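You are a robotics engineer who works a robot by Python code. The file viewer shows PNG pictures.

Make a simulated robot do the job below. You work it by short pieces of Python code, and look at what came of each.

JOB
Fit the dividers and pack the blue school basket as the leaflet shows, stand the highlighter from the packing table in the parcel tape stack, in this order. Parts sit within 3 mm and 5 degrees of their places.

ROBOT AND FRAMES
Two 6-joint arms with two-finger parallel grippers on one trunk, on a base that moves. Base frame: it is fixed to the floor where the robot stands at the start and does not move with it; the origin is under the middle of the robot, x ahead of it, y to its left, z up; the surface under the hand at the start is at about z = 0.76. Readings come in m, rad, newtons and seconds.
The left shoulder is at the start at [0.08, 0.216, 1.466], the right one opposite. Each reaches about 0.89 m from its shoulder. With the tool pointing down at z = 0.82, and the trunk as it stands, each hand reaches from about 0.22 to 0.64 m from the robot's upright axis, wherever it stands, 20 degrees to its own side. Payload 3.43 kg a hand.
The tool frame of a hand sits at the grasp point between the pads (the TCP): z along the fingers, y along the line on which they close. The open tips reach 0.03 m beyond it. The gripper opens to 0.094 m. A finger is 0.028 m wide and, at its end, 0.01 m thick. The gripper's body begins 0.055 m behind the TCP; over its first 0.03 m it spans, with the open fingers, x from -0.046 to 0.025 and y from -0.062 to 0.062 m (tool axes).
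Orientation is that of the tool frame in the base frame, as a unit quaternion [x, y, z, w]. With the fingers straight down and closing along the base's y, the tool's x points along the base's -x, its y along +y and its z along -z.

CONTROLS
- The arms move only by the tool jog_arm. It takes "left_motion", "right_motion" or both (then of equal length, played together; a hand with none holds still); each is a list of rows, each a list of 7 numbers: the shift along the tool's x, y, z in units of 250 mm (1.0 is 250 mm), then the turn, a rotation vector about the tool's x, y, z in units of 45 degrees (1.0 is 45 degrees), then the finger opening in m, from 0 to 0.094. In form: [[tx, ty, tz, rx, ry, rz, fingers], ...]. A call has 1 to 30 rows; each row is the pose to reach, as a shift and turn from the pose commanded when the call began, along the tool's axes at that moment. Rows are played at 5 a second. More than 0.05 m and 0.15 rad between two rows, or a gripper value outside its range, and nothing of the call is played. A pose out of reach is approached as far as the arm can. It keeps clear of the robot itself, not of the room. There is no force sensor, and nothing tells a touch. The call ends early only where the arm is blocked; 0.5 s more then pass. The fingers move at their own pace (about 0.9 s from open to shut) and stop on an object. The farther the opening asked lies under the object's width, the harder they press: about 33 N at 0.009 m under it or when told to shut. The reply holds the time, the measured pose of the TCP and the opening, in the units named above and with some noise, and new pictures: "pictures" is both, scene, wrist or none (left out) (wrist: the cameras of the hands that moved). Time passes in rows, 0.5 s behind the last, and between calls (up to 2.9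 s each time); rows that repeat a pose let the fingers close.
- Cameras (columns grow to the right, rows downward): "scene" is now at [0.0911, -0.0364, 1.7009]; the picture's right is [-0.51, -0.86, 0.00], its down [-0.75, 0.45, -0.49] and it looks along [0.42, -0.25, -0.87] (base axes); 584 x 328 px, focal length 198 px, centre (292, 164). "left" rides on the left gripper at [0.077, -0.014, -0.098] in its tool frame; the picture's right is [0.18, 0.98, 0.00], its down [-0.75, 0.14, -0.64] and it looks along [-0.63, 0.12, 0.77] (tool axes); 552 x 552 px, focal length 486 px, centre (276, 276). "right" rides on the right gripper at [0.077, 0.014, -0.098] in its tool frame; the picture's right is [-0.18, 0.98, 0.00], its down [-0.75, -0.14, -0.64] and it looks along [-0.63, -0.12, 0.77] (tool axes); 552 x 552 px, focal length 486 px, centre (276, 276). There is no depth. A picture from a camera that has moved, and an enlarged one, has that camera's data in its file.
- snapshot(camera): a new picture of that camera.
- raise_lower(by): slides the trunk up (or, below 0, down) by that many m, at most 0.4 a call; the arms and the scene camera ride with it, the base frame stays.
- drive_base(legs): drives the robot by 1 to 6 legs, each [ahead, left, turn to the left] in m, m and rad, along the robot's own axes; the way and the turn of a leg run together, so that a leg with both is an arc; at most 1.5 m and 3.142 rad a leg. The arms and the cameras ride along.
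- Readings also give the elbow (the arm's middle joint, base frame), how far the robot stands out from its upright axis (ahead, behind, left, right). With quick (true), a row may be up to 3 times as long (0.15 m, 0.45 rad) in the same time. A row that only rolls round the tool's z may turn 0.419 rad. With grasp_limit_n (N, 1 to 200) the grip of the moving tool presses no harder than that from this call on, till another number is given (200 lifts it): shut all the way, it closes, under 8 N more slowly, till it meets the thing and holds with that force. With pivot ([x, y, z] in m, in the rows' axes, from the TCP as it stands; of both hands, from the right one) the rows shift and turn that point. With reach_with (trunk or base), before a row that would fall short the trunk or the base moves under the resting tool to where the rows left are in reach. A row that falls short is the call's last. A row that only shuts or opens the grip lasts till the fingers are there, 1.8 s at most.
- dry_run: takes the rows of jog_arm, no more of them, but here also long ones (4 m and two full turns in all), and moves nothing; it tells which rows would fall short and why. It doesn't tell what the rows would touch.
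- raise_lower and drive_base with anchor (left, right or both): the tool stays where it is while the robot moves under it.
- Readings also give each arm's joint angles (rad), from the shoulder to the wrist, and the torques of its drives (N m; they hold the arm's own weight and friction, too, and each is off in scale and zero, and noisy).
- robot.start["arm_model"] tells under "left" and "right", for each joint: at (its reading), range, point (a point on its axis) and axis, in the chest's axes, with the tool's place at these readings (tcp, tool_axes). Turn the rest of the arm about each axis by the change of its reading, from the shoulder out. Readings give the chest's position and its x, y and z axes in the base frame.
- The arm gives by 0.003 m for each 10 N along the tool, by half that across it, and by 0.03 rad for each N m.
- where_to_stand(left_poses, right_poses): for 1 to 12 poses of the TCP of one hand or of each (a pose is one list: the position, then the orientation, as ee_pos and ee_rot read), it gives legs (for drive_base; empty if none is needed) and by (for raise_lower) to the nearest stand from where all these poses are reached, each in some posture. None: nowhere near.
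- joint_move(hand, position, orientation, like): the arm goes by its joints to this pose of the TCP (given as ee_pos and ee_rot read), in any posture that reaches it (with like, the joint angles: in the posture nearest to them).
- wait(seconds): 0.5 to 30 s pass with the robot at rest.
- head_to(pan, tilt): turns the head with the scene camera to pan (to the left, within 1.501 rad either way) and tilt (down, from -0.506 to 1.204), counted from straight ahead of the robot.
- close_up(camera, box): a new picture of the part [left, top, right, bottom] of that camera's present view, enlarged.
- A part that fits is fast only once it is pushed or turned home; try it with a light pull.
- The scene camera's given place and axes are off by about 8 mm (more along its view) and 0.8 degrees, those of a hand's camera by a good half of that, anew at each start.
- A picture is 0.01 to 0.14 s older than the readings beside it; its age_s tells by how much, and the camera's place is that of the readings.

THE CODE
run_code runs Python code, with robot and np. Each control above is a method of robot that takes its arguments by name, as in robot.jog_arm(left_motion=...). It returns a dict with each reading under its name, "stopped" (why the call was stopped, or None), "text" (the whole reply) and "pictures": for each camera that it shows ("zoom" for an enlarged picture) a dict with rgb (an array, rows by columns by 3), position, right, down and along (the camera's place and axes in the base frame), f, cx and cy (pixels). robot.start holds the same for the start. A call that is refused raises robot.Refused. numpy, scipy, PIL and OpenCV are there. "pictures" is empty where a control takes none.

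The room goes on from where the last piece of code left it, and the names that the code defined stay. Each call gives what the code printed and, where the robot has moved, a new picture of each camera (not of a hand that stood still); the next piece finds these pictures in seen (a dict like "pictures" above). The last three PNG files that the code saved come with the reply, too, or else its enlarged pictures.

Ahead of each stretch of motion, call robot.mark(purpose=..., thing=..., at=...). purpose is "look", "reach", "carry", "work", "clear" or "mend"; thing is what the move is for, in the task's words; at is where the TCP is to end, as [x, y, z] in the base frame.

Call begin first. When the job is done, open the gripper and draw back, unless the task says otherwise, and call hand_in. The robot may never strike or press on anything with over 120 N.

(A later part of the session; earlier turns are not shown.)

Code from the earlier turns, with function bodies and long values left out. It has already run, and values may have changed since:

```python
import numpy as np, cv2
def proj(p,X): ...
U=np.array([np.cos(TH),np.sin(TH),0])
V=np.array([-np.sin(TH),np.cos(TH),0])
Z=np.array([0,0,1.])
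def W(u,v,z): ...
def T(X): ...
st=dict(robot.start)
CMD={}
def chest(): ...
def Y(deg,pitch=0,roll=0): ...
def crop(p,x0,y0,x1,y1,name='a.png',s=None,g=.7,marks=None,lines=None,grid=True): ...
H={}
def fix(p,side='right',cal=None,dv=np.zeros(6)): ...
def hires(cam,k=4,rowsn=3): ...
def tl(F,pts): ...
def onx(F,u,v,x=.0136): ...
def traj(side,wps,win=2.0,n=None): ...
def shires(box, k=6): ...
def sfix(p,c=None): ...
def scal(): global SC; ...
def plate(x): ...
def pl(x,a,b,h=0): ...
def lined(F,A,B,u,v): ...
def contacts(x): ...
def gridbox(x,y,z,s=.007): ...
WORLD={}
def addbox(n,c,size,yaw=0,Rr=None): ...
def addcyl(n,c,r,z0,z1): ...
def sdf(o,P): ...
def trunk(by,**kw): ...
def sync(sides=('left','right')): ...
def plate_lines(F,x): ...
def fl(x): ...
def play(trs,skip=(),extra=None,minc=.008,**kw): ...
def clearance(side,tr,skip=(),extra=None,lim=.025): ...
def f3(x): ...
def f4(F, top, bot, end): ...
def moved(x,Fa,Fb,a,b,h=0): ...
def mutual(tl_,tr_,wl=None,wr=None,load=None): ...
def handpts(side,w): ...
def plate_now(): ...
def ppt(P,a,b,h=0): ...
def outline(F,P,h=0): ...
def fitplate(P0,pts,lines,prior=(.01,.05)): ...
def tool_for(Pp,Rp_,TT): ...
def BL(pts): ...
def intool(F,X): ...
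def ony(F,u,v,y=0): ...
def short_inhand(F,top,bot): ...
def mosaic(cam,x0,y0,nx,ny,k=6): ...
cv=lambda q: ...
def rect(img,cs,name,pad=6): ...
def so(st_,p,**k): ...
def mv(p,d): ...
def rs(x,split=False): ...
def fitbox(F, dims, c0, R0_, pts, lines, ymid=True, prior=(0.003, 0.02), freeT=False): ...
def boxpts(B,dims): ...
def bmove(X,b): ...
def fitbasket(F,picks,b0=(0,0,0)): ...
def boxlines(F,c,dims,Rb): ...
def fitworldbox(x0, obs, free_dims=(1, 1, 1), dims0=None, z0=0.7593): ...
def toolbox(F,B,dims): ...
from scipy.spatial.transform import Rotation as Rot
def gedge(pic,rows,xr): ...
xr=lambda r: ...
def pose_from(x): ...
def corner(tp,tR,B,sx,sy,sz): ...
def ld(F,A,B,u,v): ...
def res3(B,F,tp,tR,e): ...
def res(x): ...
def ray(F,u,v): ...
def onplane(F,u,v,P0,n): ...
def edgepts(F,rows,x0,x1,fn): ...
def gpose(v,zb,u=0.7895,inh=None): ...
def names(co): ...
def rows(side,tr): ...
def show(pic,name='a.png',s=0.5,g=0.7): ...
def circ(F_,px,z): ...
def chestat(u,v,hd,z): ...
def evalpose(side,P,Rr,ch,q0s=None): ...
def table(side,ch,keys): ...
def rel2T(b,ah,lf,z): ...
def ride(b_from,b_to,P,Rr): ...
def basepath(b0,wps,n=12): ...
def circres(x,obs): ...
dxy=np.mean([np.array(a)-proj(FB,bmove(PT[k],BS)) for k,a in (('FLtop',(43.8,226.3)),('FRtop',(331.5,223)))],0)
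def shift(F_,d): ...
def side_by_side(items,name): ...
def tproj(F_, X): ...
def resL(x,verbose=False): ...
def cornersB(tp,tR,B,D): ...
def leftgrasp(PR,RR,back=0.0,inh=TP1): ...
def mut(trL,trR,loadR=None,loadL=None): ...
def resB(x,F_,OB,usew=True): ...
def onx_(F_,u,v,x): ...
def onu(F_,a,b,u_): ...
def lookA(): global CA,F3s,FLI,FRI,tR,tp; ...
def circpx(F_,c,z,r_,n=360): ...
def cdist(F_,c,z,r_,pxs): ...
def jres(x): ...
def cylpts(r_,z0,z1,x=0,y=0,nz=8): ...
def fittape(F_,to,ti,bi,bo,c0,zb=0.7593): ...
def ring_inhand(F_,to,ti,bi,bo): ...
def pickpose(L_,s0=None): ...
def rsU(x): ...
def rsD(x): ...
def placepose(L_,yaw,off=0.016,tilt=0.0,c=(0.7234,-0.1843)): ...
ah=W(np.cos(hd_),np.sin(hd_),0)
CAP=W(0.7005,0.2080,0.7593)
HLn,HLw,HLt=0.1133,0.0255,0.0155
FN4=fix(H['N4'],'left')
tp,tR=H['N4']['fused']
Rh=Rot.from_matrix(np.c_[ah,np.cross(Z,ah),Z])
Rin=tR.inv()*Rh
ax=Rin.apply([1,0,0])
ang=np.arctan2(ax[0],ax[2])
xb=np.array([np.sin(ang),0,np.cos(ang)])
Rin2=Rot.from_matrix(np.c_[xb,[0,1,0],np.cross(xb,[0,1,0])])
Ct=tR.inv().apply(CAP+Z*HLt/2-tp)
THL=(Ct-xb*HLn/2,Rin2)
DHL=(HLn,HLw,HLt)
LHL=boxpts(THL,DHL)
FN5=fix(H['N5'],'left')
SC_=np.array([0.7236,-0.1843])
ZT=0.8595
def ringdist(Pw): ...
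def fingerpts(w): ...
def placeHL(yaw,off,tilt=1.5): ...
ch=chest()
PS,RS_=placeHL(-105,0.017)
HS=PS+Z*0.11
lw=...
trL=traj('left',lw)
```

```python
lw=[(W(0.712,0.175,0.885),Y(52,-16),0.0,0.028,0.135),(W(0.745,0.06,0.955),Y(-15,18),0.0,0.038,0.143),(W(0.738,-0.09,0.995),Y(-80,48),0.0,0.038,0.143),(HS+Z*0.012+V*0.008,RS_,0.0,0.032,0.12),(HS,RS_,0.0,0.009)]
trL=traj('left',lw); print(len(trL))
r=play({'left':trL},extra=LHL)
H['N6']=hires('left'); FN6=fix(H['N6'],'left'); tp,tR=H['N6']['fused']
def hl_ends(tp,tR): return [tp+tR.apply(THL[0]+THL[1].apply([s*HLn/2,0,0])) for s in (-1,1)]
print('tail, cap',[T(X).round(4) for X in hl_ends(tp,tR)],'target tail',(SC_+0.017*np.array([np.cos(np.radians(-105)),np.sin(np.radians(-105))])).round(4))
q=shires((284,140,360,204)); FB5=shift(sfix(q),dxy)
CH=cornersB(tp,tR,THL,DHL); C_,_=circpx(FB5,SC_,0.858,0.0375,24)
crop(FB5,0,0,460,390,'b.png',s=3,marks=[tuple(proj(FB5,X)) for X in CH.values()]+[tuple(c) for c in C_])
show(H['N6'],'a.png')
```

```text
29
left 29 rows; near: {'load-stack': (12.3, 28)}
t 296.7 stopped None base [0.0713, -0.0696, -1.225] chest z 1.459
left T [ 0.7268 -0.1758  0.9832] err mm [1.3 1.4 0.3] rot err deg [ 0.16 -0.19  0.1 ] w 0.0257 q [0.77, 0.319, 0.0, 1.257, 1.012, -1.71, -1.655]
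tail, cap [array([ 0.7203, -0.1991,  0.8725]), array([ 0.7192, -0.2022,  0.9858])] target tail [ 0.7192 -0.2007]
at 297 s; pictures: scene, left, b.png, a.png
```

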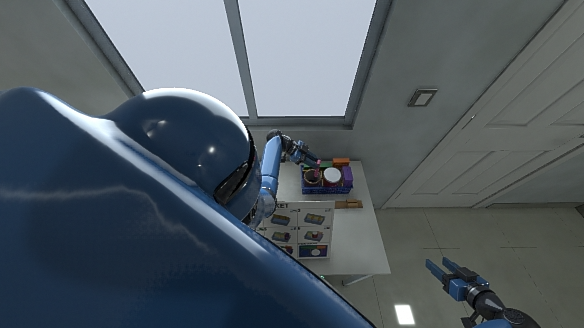

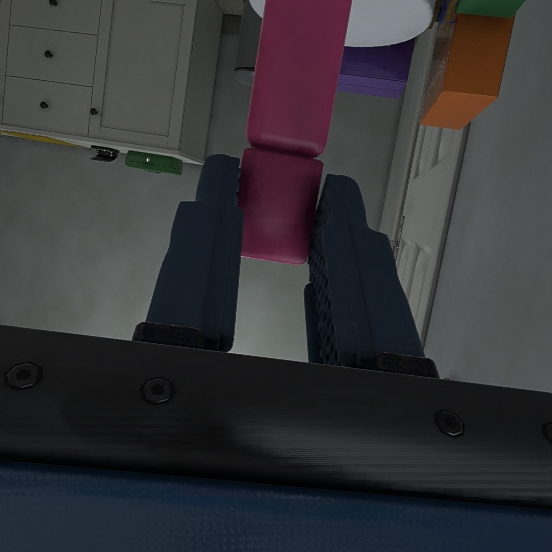

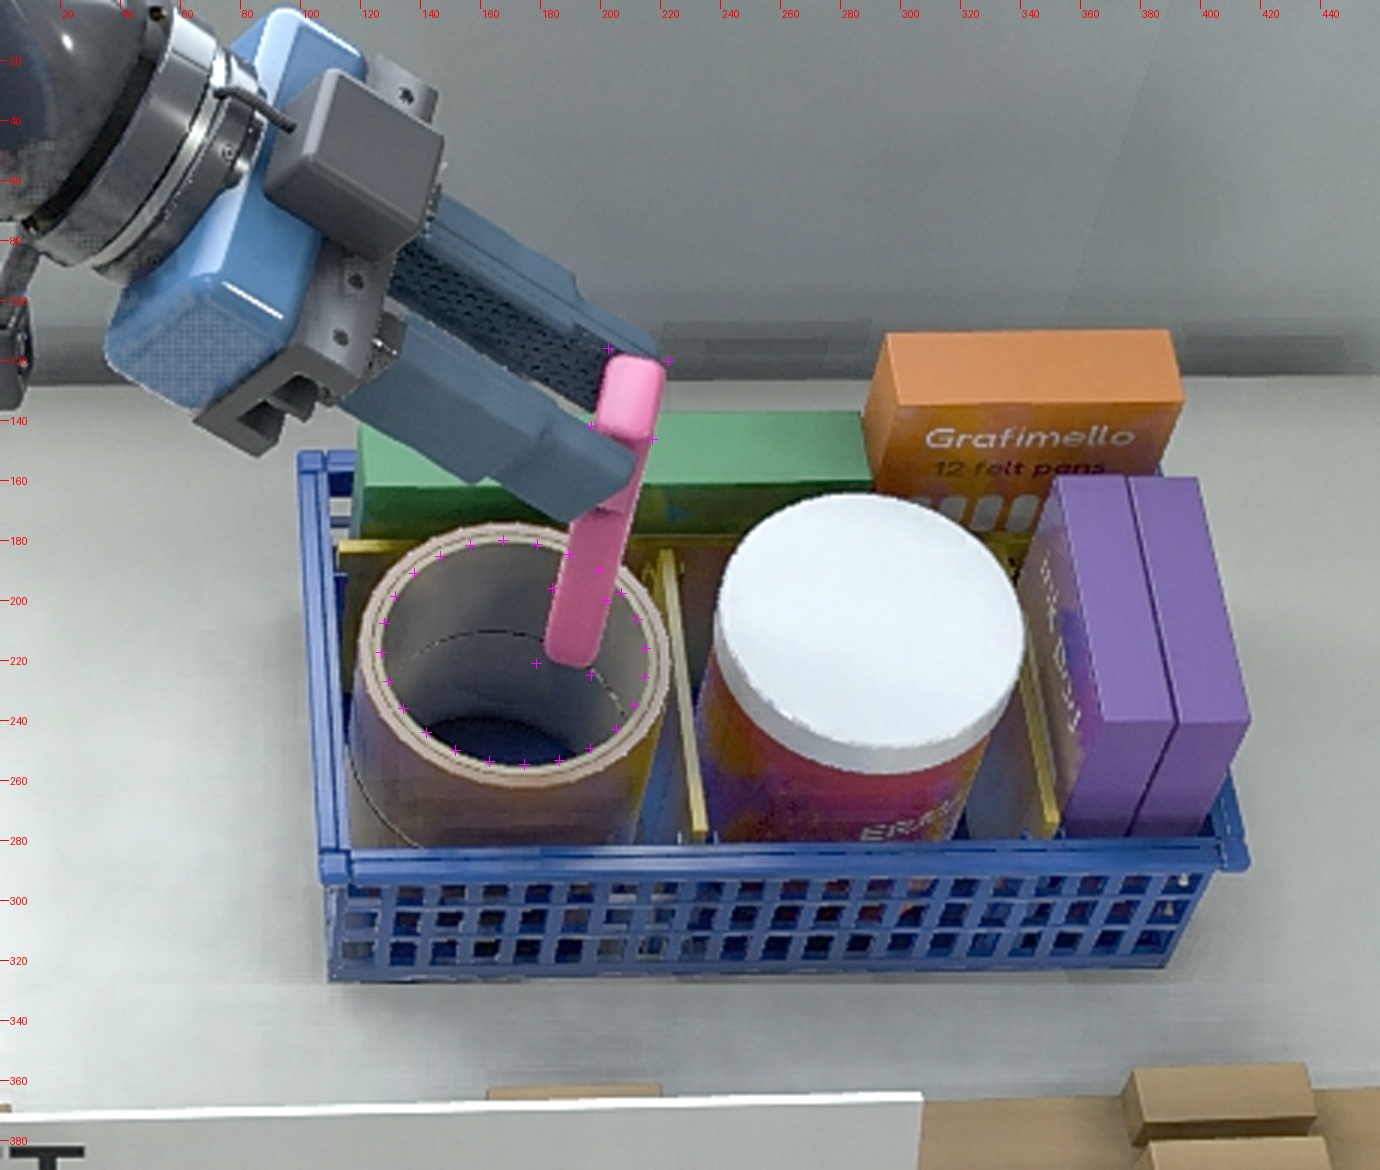

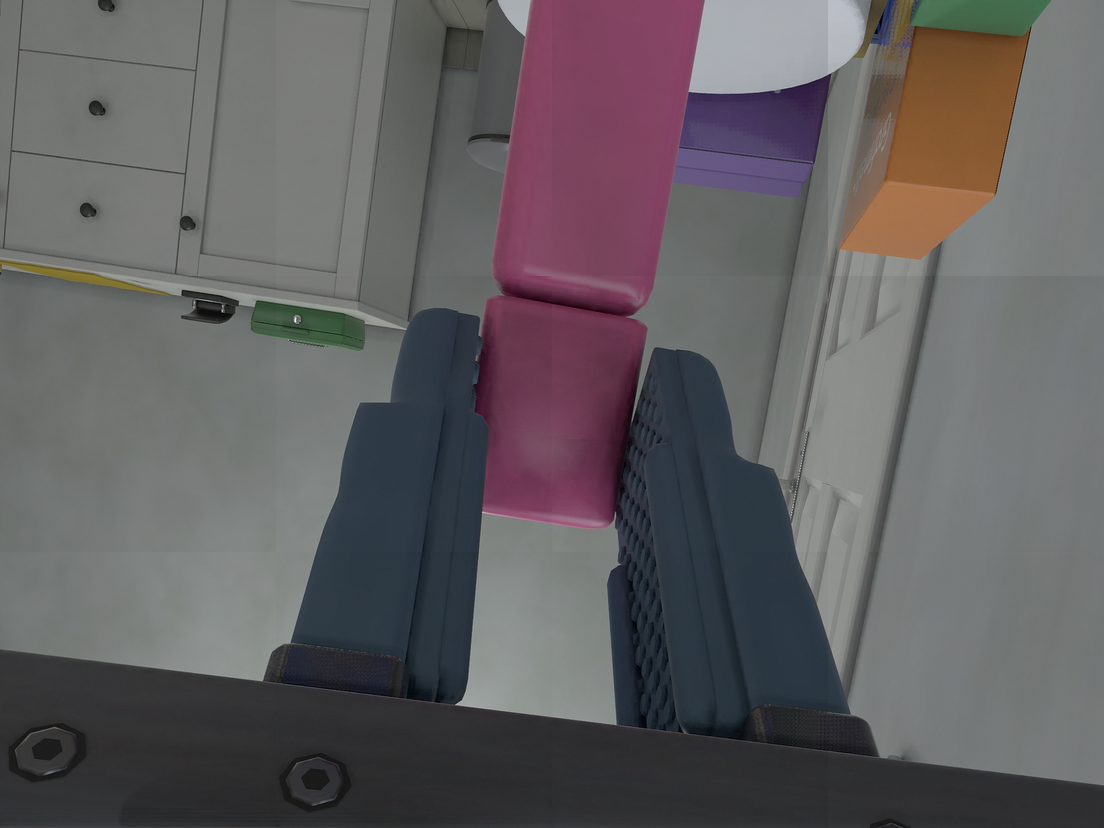

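```python
P0_,R0_=CMD['left']; P1_=P0_+W(-0.001,-0.0006,0)-Z*0.1057
trL=traj('left',[(P0_+W(-0.001,-0.0006,0)-Z*0.025,R0_,0.0,0.011),(P1_+Z*0.015,R0_,0.0,0.02),(P1_,R0_,0.0,0.007)])
r=play({'left':trL},skip=('stack',),minc=0.004,pictures='none')
def lookH(tag):
    global tp,tR
    H[tag]=hires('left'); FN=fix(H[tag],'left'); tp,tR=H[tag]['fused']
    print('tail, cap',[T(X).round(4) for X in hl_ends(tp,tR)],'finger-rim mm',[round(1000*ringdist(tp+tR.apply(fingerpts(w))),1) for w in (0.0255,0.033)],st['left_joint torques'])
    q=shires((284,140,360,204)); FB5=shift(sfix(q),dxy)
    CH=cornersB(tp,tR,THL,DHL); C_,_=circpx(FB5,SC_,0.858,0.0375,24)
    crop(FB5,0,60,330,340,'b.png',s=4,marks=[tuple(proj(FB5,X)) for X in CH.values()]+[tuple(c) for c in C_])
    C_,_=circpx(FN,SC_,0.858,0.044,36)
    crop(FN,0,0,2208,1500,'a.png',s=0.55,marks=[tuple(c) for c in C_])
lookH('N7')
```

```text
left 10 rows; near: {'body-green': (18.7, 9)}
t 299.1 stopped None base [0.0713, -0.0696, -1.225] chest z 1.459
left T [ 0.7255 -0.178   0.8776] err mm [ 1.  -0.2  0.4] rot err deg [ 0.16 -0.19  0.1 ] w 0.0257 q [0.763, 0.45, 0.0, 0.702, 1.005, -1.477, -2.011]
tail, cap [array([ 0.7192, -0.2019,  0.7665]), array([ 0.7181, -0.205 ,  0.8797])] finger-rim mm [np.float64(7.0), np.float64(4.3)] [-0.9, 15.47, 0.39, 6.45, 1.03, -0.44, 0.11]
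at 299 s; pictures: scene, left, b.png, a.png
```

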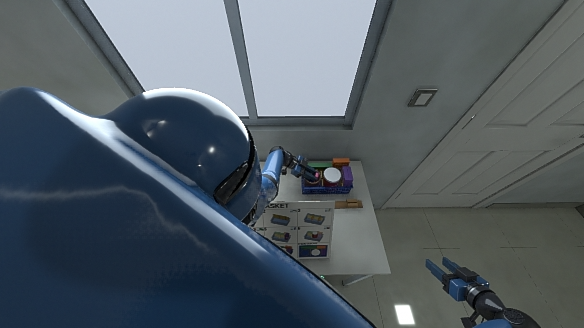

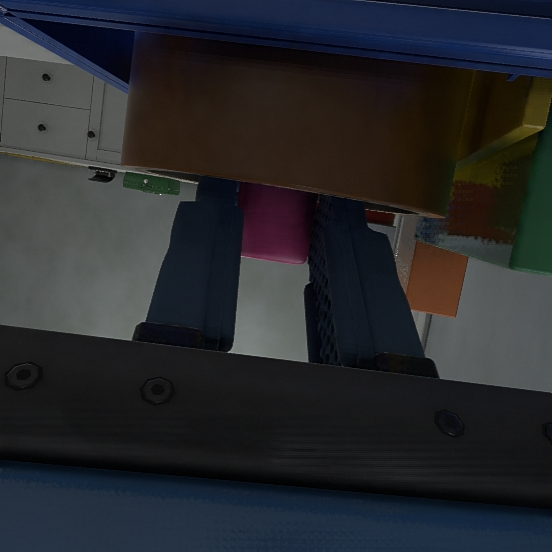

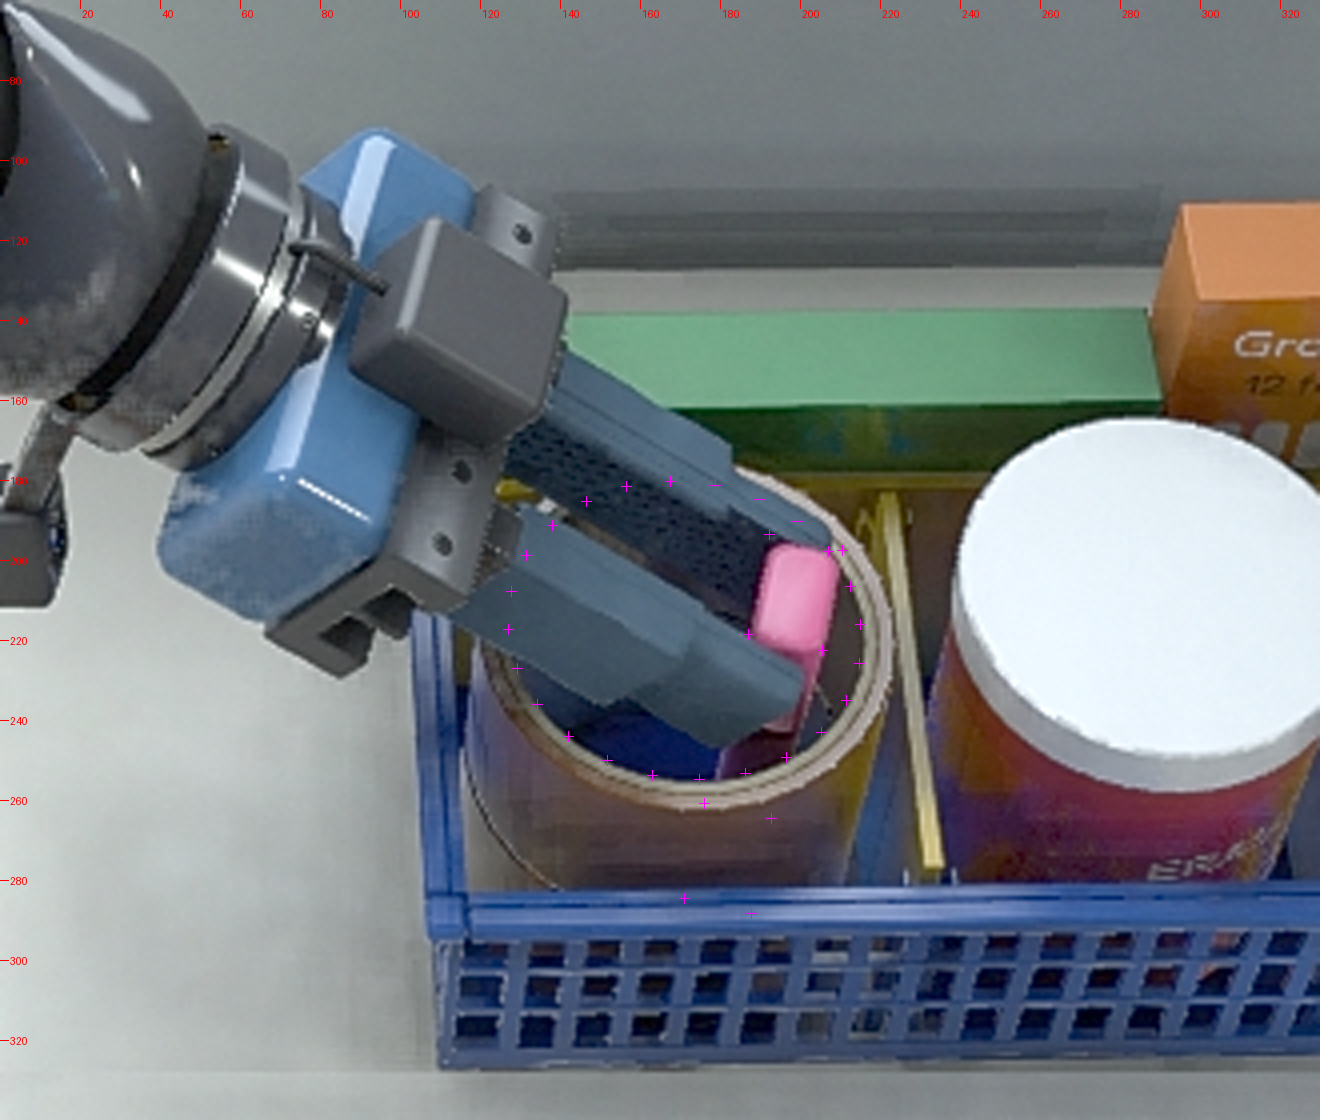

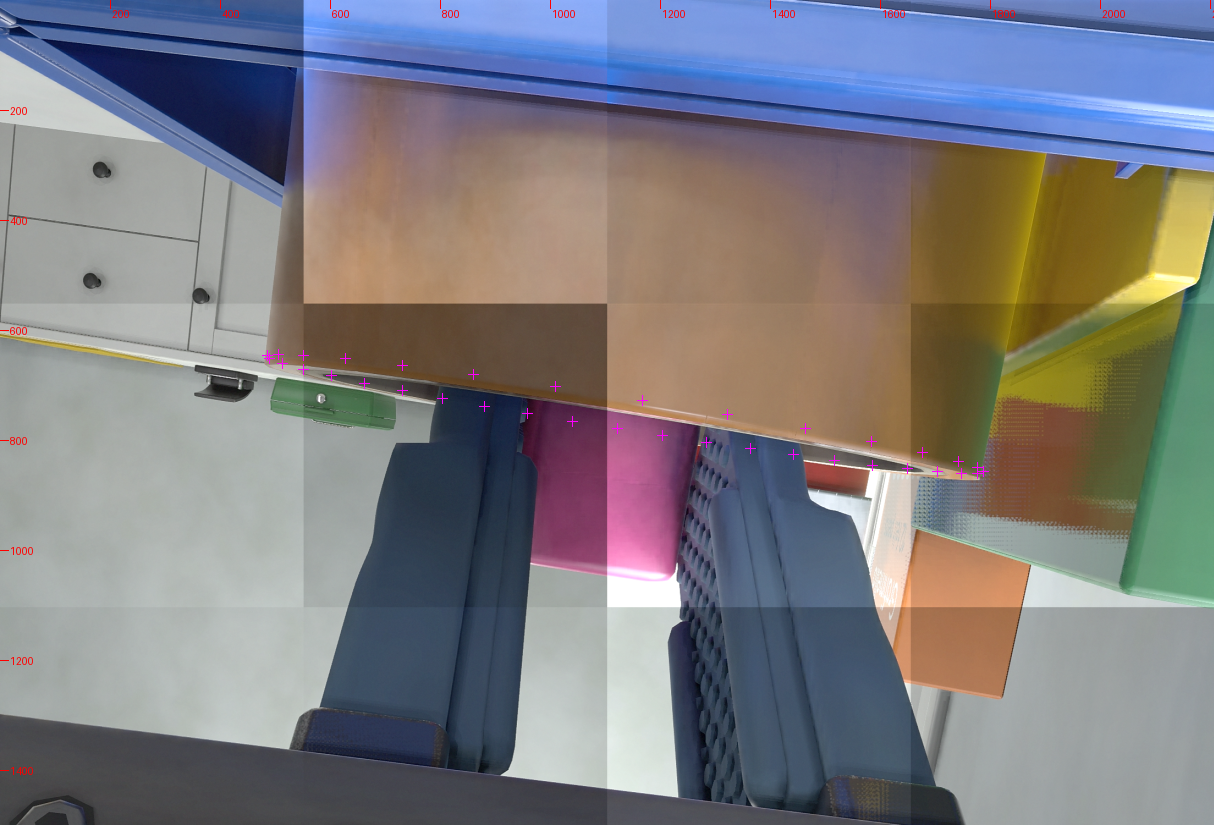

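```python
print(T(CMD['left'][0]), CMD['left'][1])
print({k:(v if not isinstance(v,dict) else '...') for k,v in st.items() if k not in ('text','pictures')})
```

```text
[ 0.7245 -0.1778  0.8772] Rotation.from_matrix(array([[ 0.3044,  0.8137, -0.4952],
                            [ 0.4261, -0.5813, -0.6932],
                            [-0.852 , -0.    , -0.5236]]))
{'stopped': None, 't': 299.1, 'left_ee_pos': [0.6169, -0.4212, 0.8776], 'left_ee_rot': [0.777, 0.4, -0.432, 0.224], 'left_width': 0.0257, 'left_joint angles': [0.763, 0.45, 0.0, 0.702, 1.005, -1.477, -2.011], 'left_joint torques': [-0.9, 15.47, 0.39, 6.45, 1.03, -0.44, 0.11], 'left_elbow': [0.4705, -0.1562, 1.1487], 'right_ee_pos': [0.0655, -0.6234, 0.9958], 'right_ee_rot': [0.126, 0.916, -0.051, 0.378], 'right_width': 0.0494, 'right_joint angles': [0.262, 0.038, 0.0, 1.785, 0.726, -1.51, -1.138], 'right_joint torques': [0.07, 10.0, -0.17, 6.85, 0.71, 0.35, -0.02], 'right_elbow': [-0.1027, -0.2703, 1.0949], 'trunk travel left (down, up)': [-0.79, 0.05], 'robot x, y, heading': [0.0713, -0.0696, -1.225], 'stands out': [0.565, 0.407, 0.597, 0.372], 'chest position': [0.0699, -0.0702, 1.459], 'chest axes': [[0.3394, -0.9406, -0.0003], [0.9406, 0.3394, -0.0001], [0.0002, -0.0002, 1.0]], 'head pan, tilt': [0.848, 0.948], 'arm_model': '...', 'left hand out of reach, approached as far as the arm can': 'row 5 (row 5: joint 5 at its end (1 is at the shoulder); short by 0.014 m and 0.017 rad)', "left joints allow a turn about the tool's z of": [0.873, -4.887], "right joints allow a turn about the tool's z of": [4.014, -1.745], 'cut short': 'leg 3'}
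at 299 s; pictures: none, as the robot has not moved
```

```python
lookH('pre')
print(ZT)
```

```text
tail, cap [array([ 0.7192, -0.2019,  0.7665]), array([ 0.7181, -0.205 ,  0.8797])] finger-rim mm [np.float64(7.0), np.float64(4.3)] [-0.9, 15.47, 0.39, 6.45, 1.03, -0.44, 0.11]
0.8595
at 299 s; pictures: b.png, a.png
```

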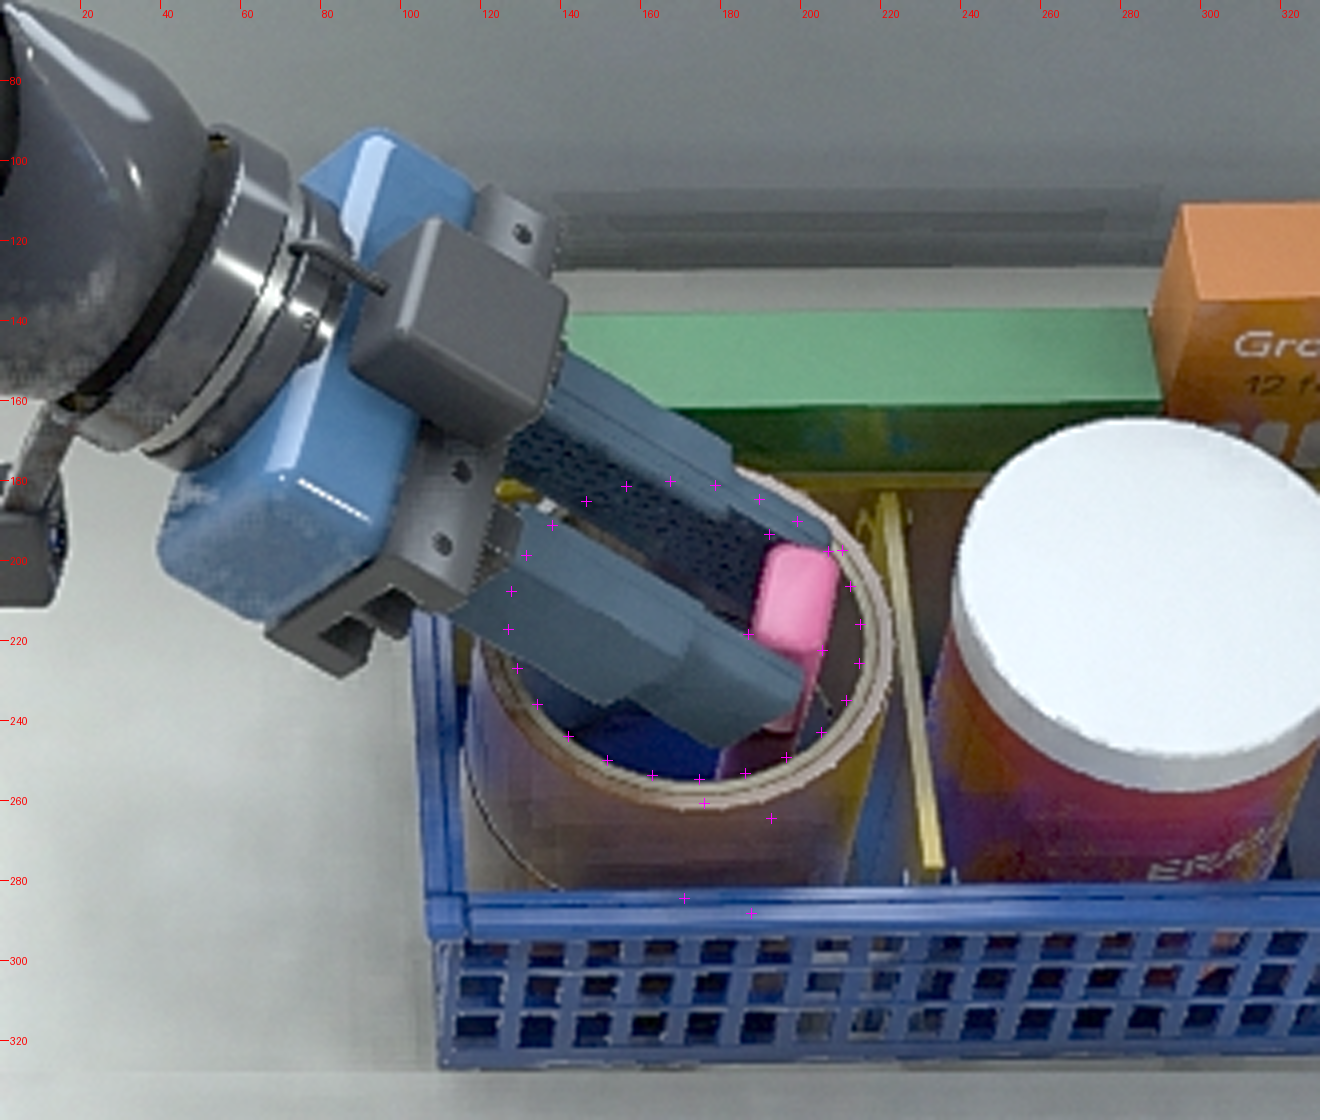

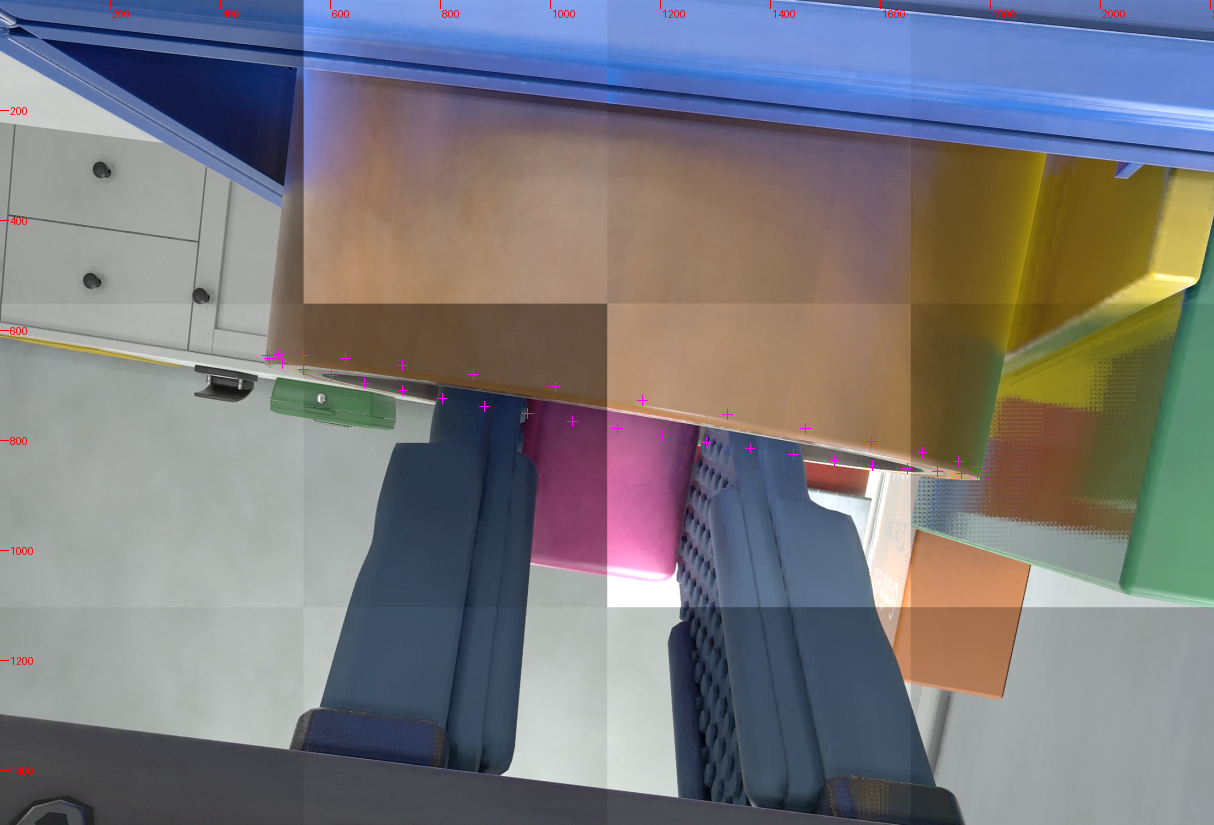

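```python
p0,R0=CMD['left']
p1=p0-0.004*Z
for dz in (0.003,0.004,0.005):
    print(dz,[round(1000*ringdist(tp-dz*Z+tR.apply(fingerpts(w))),1) for w in (0.0255,0.030,0.032,0.034)])
robot.mark(purpose='carry',thing='highlighter',at=[float(x) for x in p1])
tr=traj('left',[(p1,R0,None,0.002)],win=1.0)
print(len(tr))
play({'left':tr},skip=('stack',),minc=0.004,pictures='none')
lookH('down')
```

```text
0.003 [np.float64(6.7), np.float64(4.9), np.float64(4.1), np.float64(3.3)]
0.004 [np.float64(6.6), np.float64(4.9), np.float64(4.1), np.float64(3.3)]
0.005 [np.float64(6.0), np.float64(4.4), np.float64(3.7), np.float64(2.9)]
3
left 3 rows; near: {'body-green': (15.0, 2)}
t 299.9 stopped None base [0.0713, -0.0696, -1.225] chest z 1.459
left T [ 0.7252 -0.1775  0.874 ] err mm [0.7 0.2 0.8] rot err deg [ 0.16 -0.19  0.1 ] w 0.0257 q [0.764, 0.457, 0.0, 0.677, 1.005, -1.47, -2.025]
tail, cap [array([ 0.7183, -0.2013,  0.7632]), array([ 0.7173, -0.2044,  0.8765])] finger-rim mm [np.float64(6.2), np.float64(3.2)] [-0.69, 15.25, 0.38, 6.34, 0.92, -0.56, 0.12]
at 300 s; pictures: scene, b.png, a.png
```

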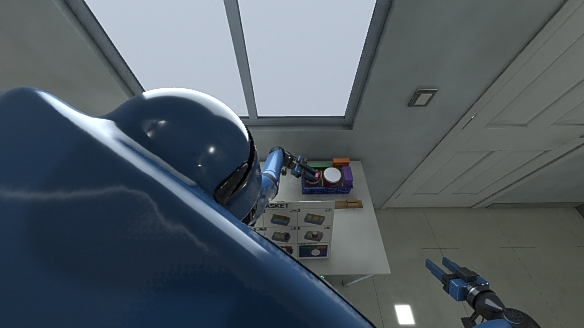

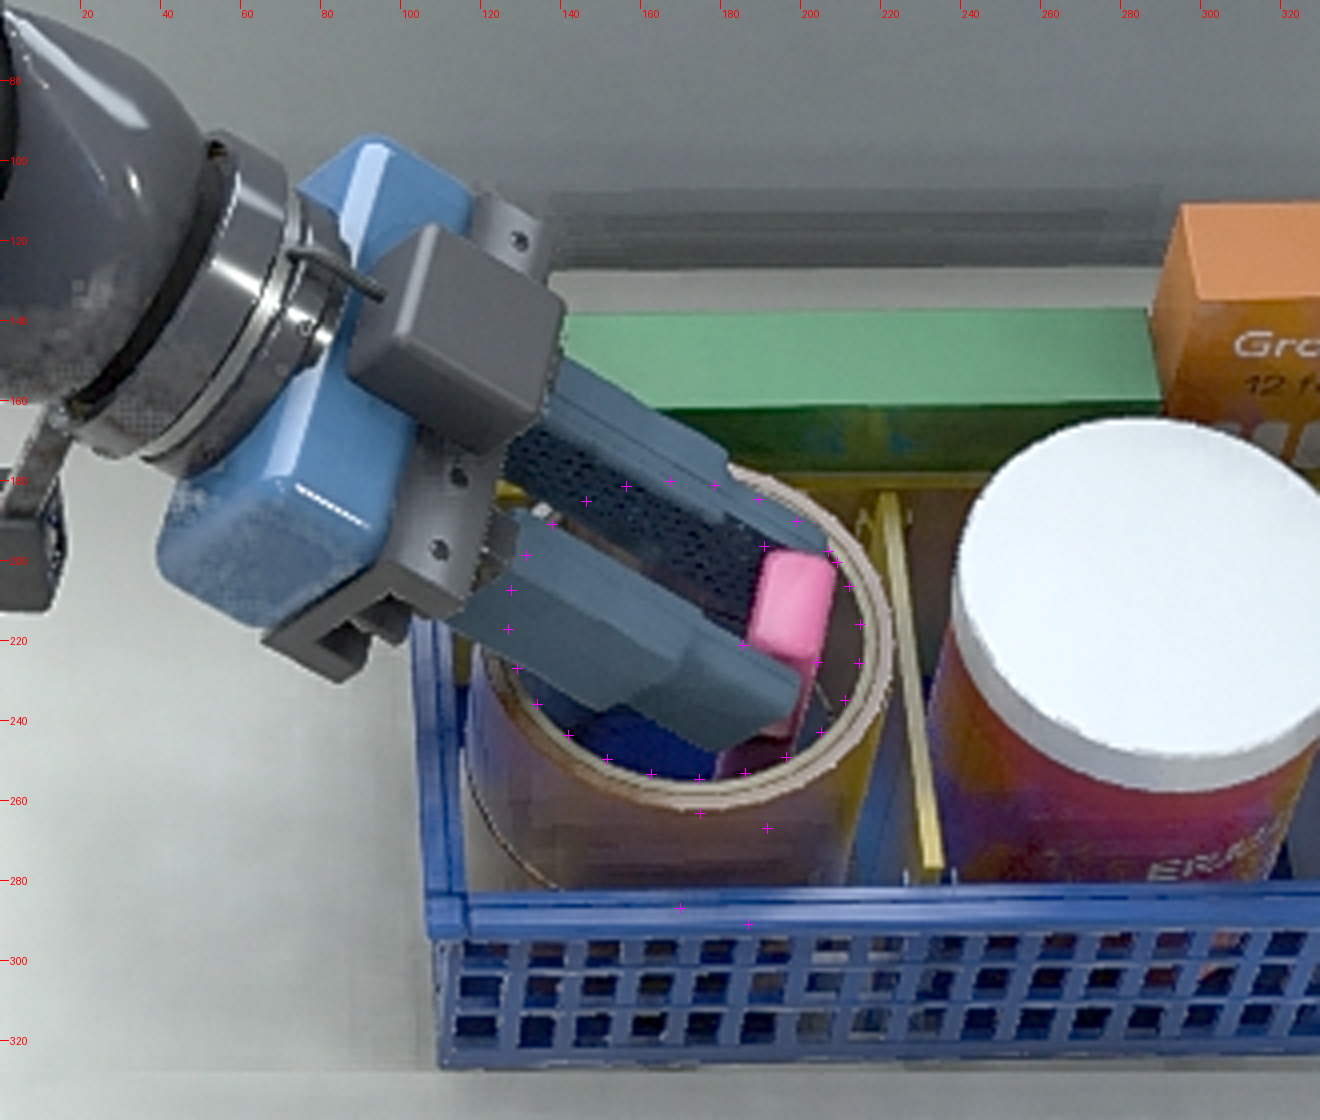

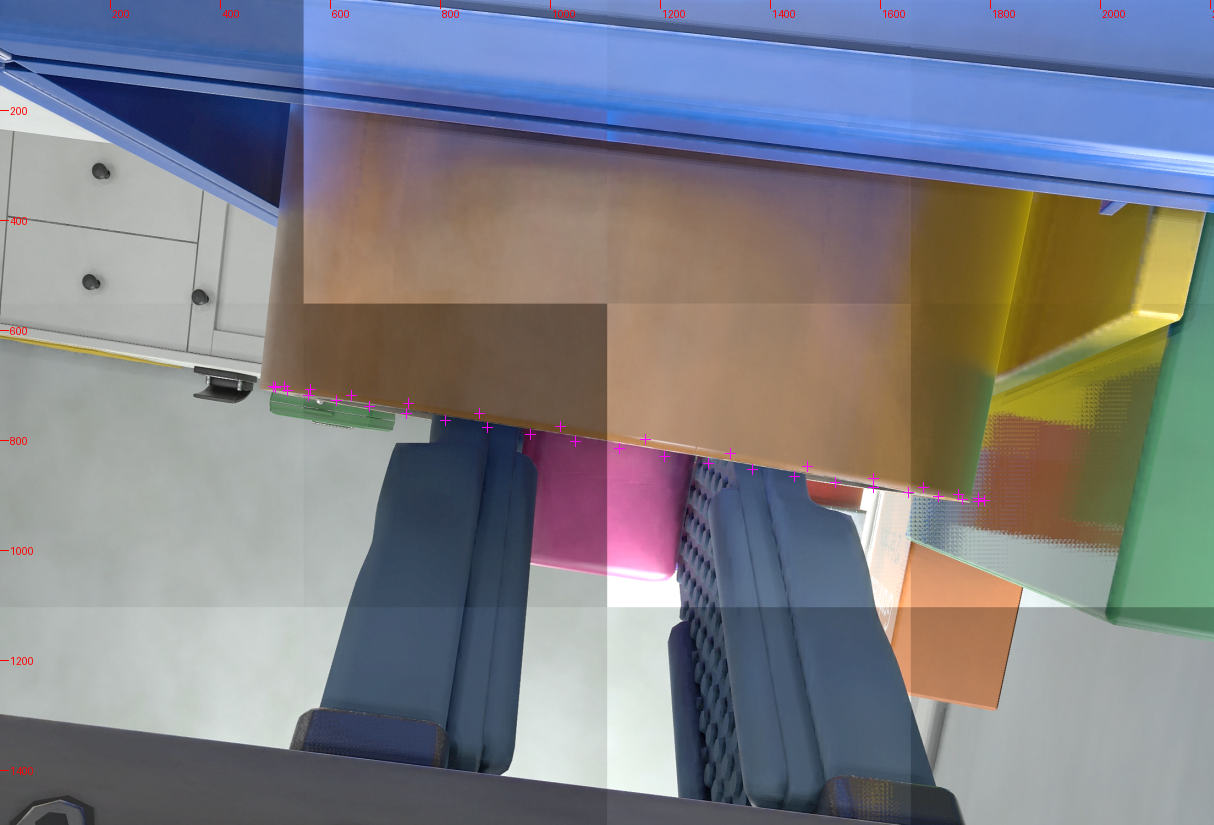

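```python
p0,R0=CMD['left']
zt=R0.apply([0,0,1])
print('tool z in table axes',[round(float(zt@a),3) for a in (U,V,Z)])
for name,d in (('-z',-zt),('-z+up',(-zt+0.6*Z)/np.linalg.norm(-zt+0.6*Z)),('up',Z)):
    print(name,[round(1000*ringdist(tp+s*d+tR.apply(fingerpts(0.032))),1) for s in (0,0.003,0.006,0.01,0.02,0.03,0.05)])
d=(-zt+0.8*Z); d/=np.linalg.norm(d)
pa=p0+0.05*d
pb=W(0.70,-0.04,1.0)
print(T(pa))
trr=traj('left',[(pa,R0,0.032,0.012),(pb,R0,0.05,0.035)],win=2.0)
print(len(trr))
r=play({'left':trr},skip=('stack',),dry=True)
print(r['text'] if isinstance(r,dict) else r)
```

```text
tool z in table axes [-0.221, -0.823, -0.524]
-z [np.float64(3.6), np.float64(4.0), np.float64(4.9), np.float64(6.8), np.float64(7.1), np.float64(7.1), np.float64(13.6)]
-z+up [np.float64(3.6), np.float64(4.8), np.float64(6.6), np.float64(9.0), np.float64(10.2), np.float64(14.5), np.float64(27.6)]
up [np.float64(3.6), np.float64(4.1), np.float64(6.1), np.float64(7.1), np.float64(10.3), np.float64(18.8), np.float64(38.1)]
[ 0.7315 -0.1516  0.9153]
11
left 11 rows; near: {'fing-green': (16.5, 0), 'body-green': (18.0, 0), 'fing-bfront': (23.9, 0), 'fing-long': (24.4, 0)}
11 rows; DRY: every row is in reach
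left rows 11 ik err 0.5 mm, joint margin 0.00, arm axis-leaflet 0.086 qmin [ 0.77  0.26  0.    0.67  0.98 -2.01 -2.03] qmax [ 1.07  0.46  0.    1.39  1.01 -1.48 -1.75]
every row is in reach
at 300 s; pictures: scene
```

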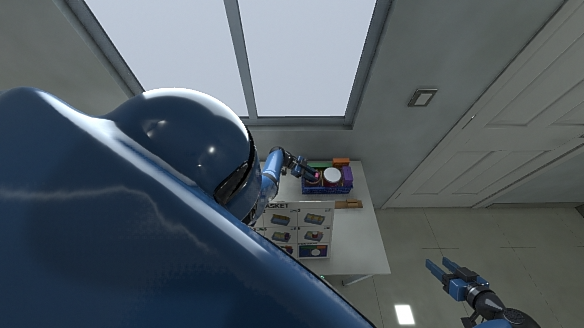

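```python
robot.mark(purpose='clear',thing='highlighter',at=[float(x) for x in pb])
play({'left':[(p0,R0,0.032)]*2},skip=('stack',),minc=0.004,pictures='none')
print(st['left_width'])
if st['left_width']>0.030:
    trr=traj('left',[(pa,R0,0.032,0.012),(pb,R0,0.05,0.035)],win=2.0)
    play({'left':trr},skip=('stack',),minc=0.004)
q=shires((284,140,360,204)); show(q,'b.png',2.5)
```

```text
left 2 rows; near: {'body-green': (15.0, 0), 'fing-green': (15.9, 0), 'fing-bfront': (22.3, 0), 'fing-long': (22.6, 0)}
t 301.6 stopped None base [0.0713, -0.0696, -1.225] chest z 1.459
left T [ 0.7257 -0.1789  0.8745] err mm [ 1.2 -1.1  1.3] rot err deg [ 0.16 -0.19  0.1 ] w 0.032 q [0.764, 0.457, 0.0, 0.679, 1.005, -1.47, -2.025]
0.032
left 11 rows; near: {'fing-green': (16.5, 0), 'body-green': (18.0, 0), 'fing-bfront': (23.9, 0), 'fing-long': (24.4, 0)}
t 304.2 stopped None base [0.0713, -0.0696, -1.225] chest z 1.459
left T [ 0.7    -0.0392  0.9989] err mm [ 0.   0.8 -1.1] rot err deg [-0.27 -0.2   0.29] w 0.0499 q [1.077, 0.253, 0.0, 1.4, 1.002, -2.009, -1.758]
at 304 s; pictures: scene, left, b.png
```

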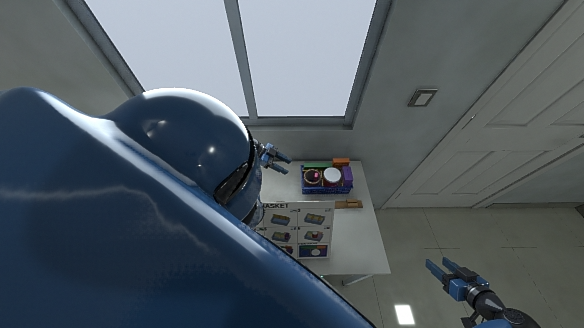

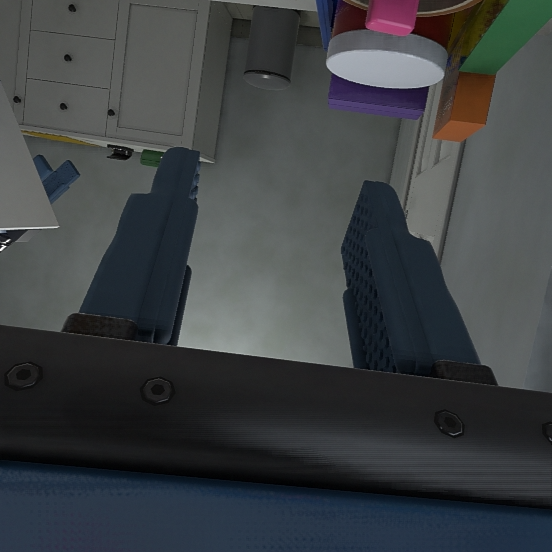

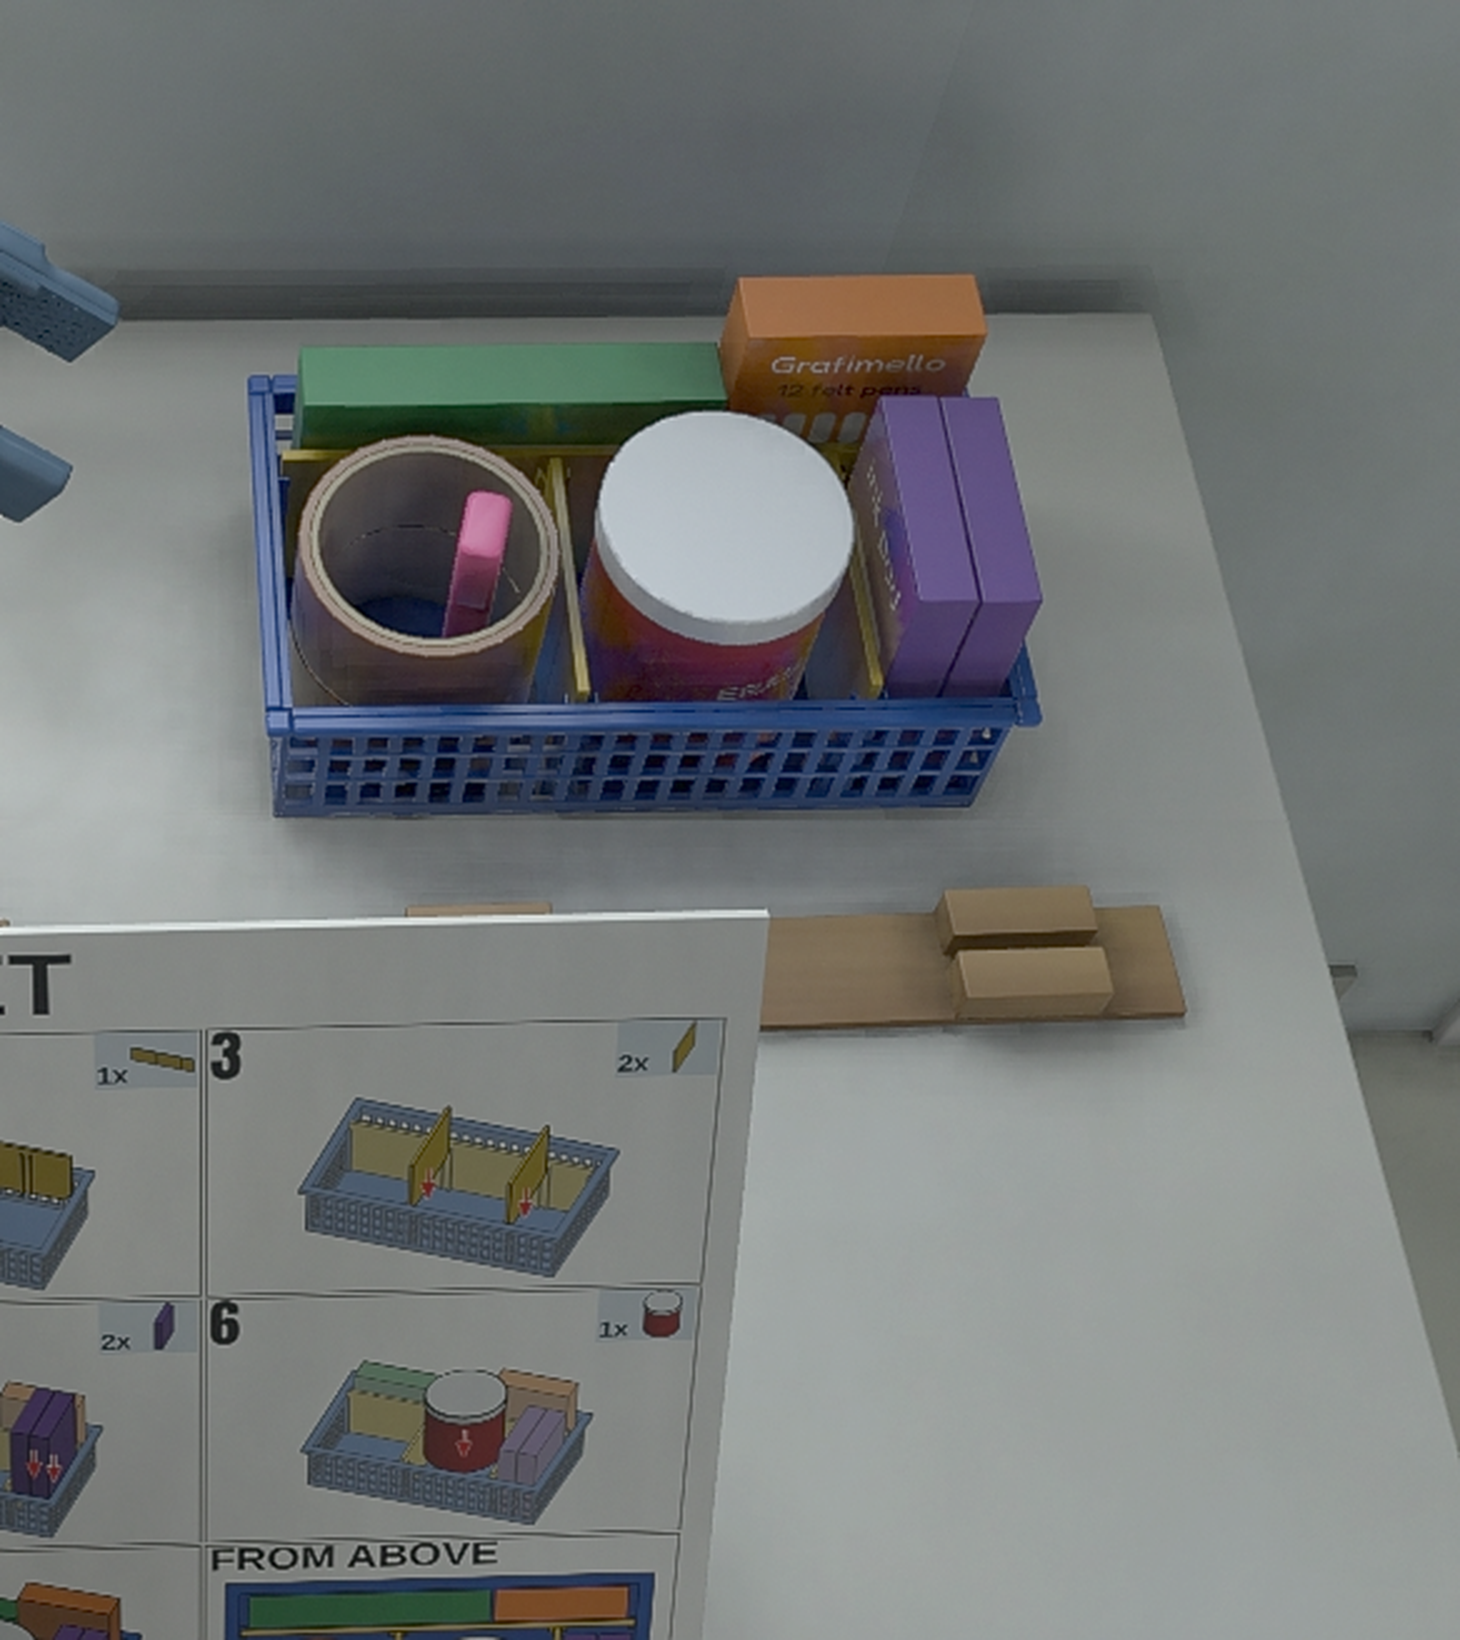

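```python
q2=shires((262,196,340,264)); show(q2,'a.png',2.5)
FB6=shift(sfix(shires((284,140,360,204))),dxy)
C_,_=circpx(FB6,SC_,0.858,0.0375,24)
crop(FB6,80,90,440,340,'b.png',s=4,marks=[tuple(c) for c in C_])
print(st['left_width'],st['right_width'],T(st['left_ee_pos']).round(3),T(st['right_ee_pos']).round(3))
```

```text
0.0499 0.0494 [ 0.7   -0.039  0.999] [ 0.28  -0.561  0.996]
at 304 s; pictures: a.png, b.png
```

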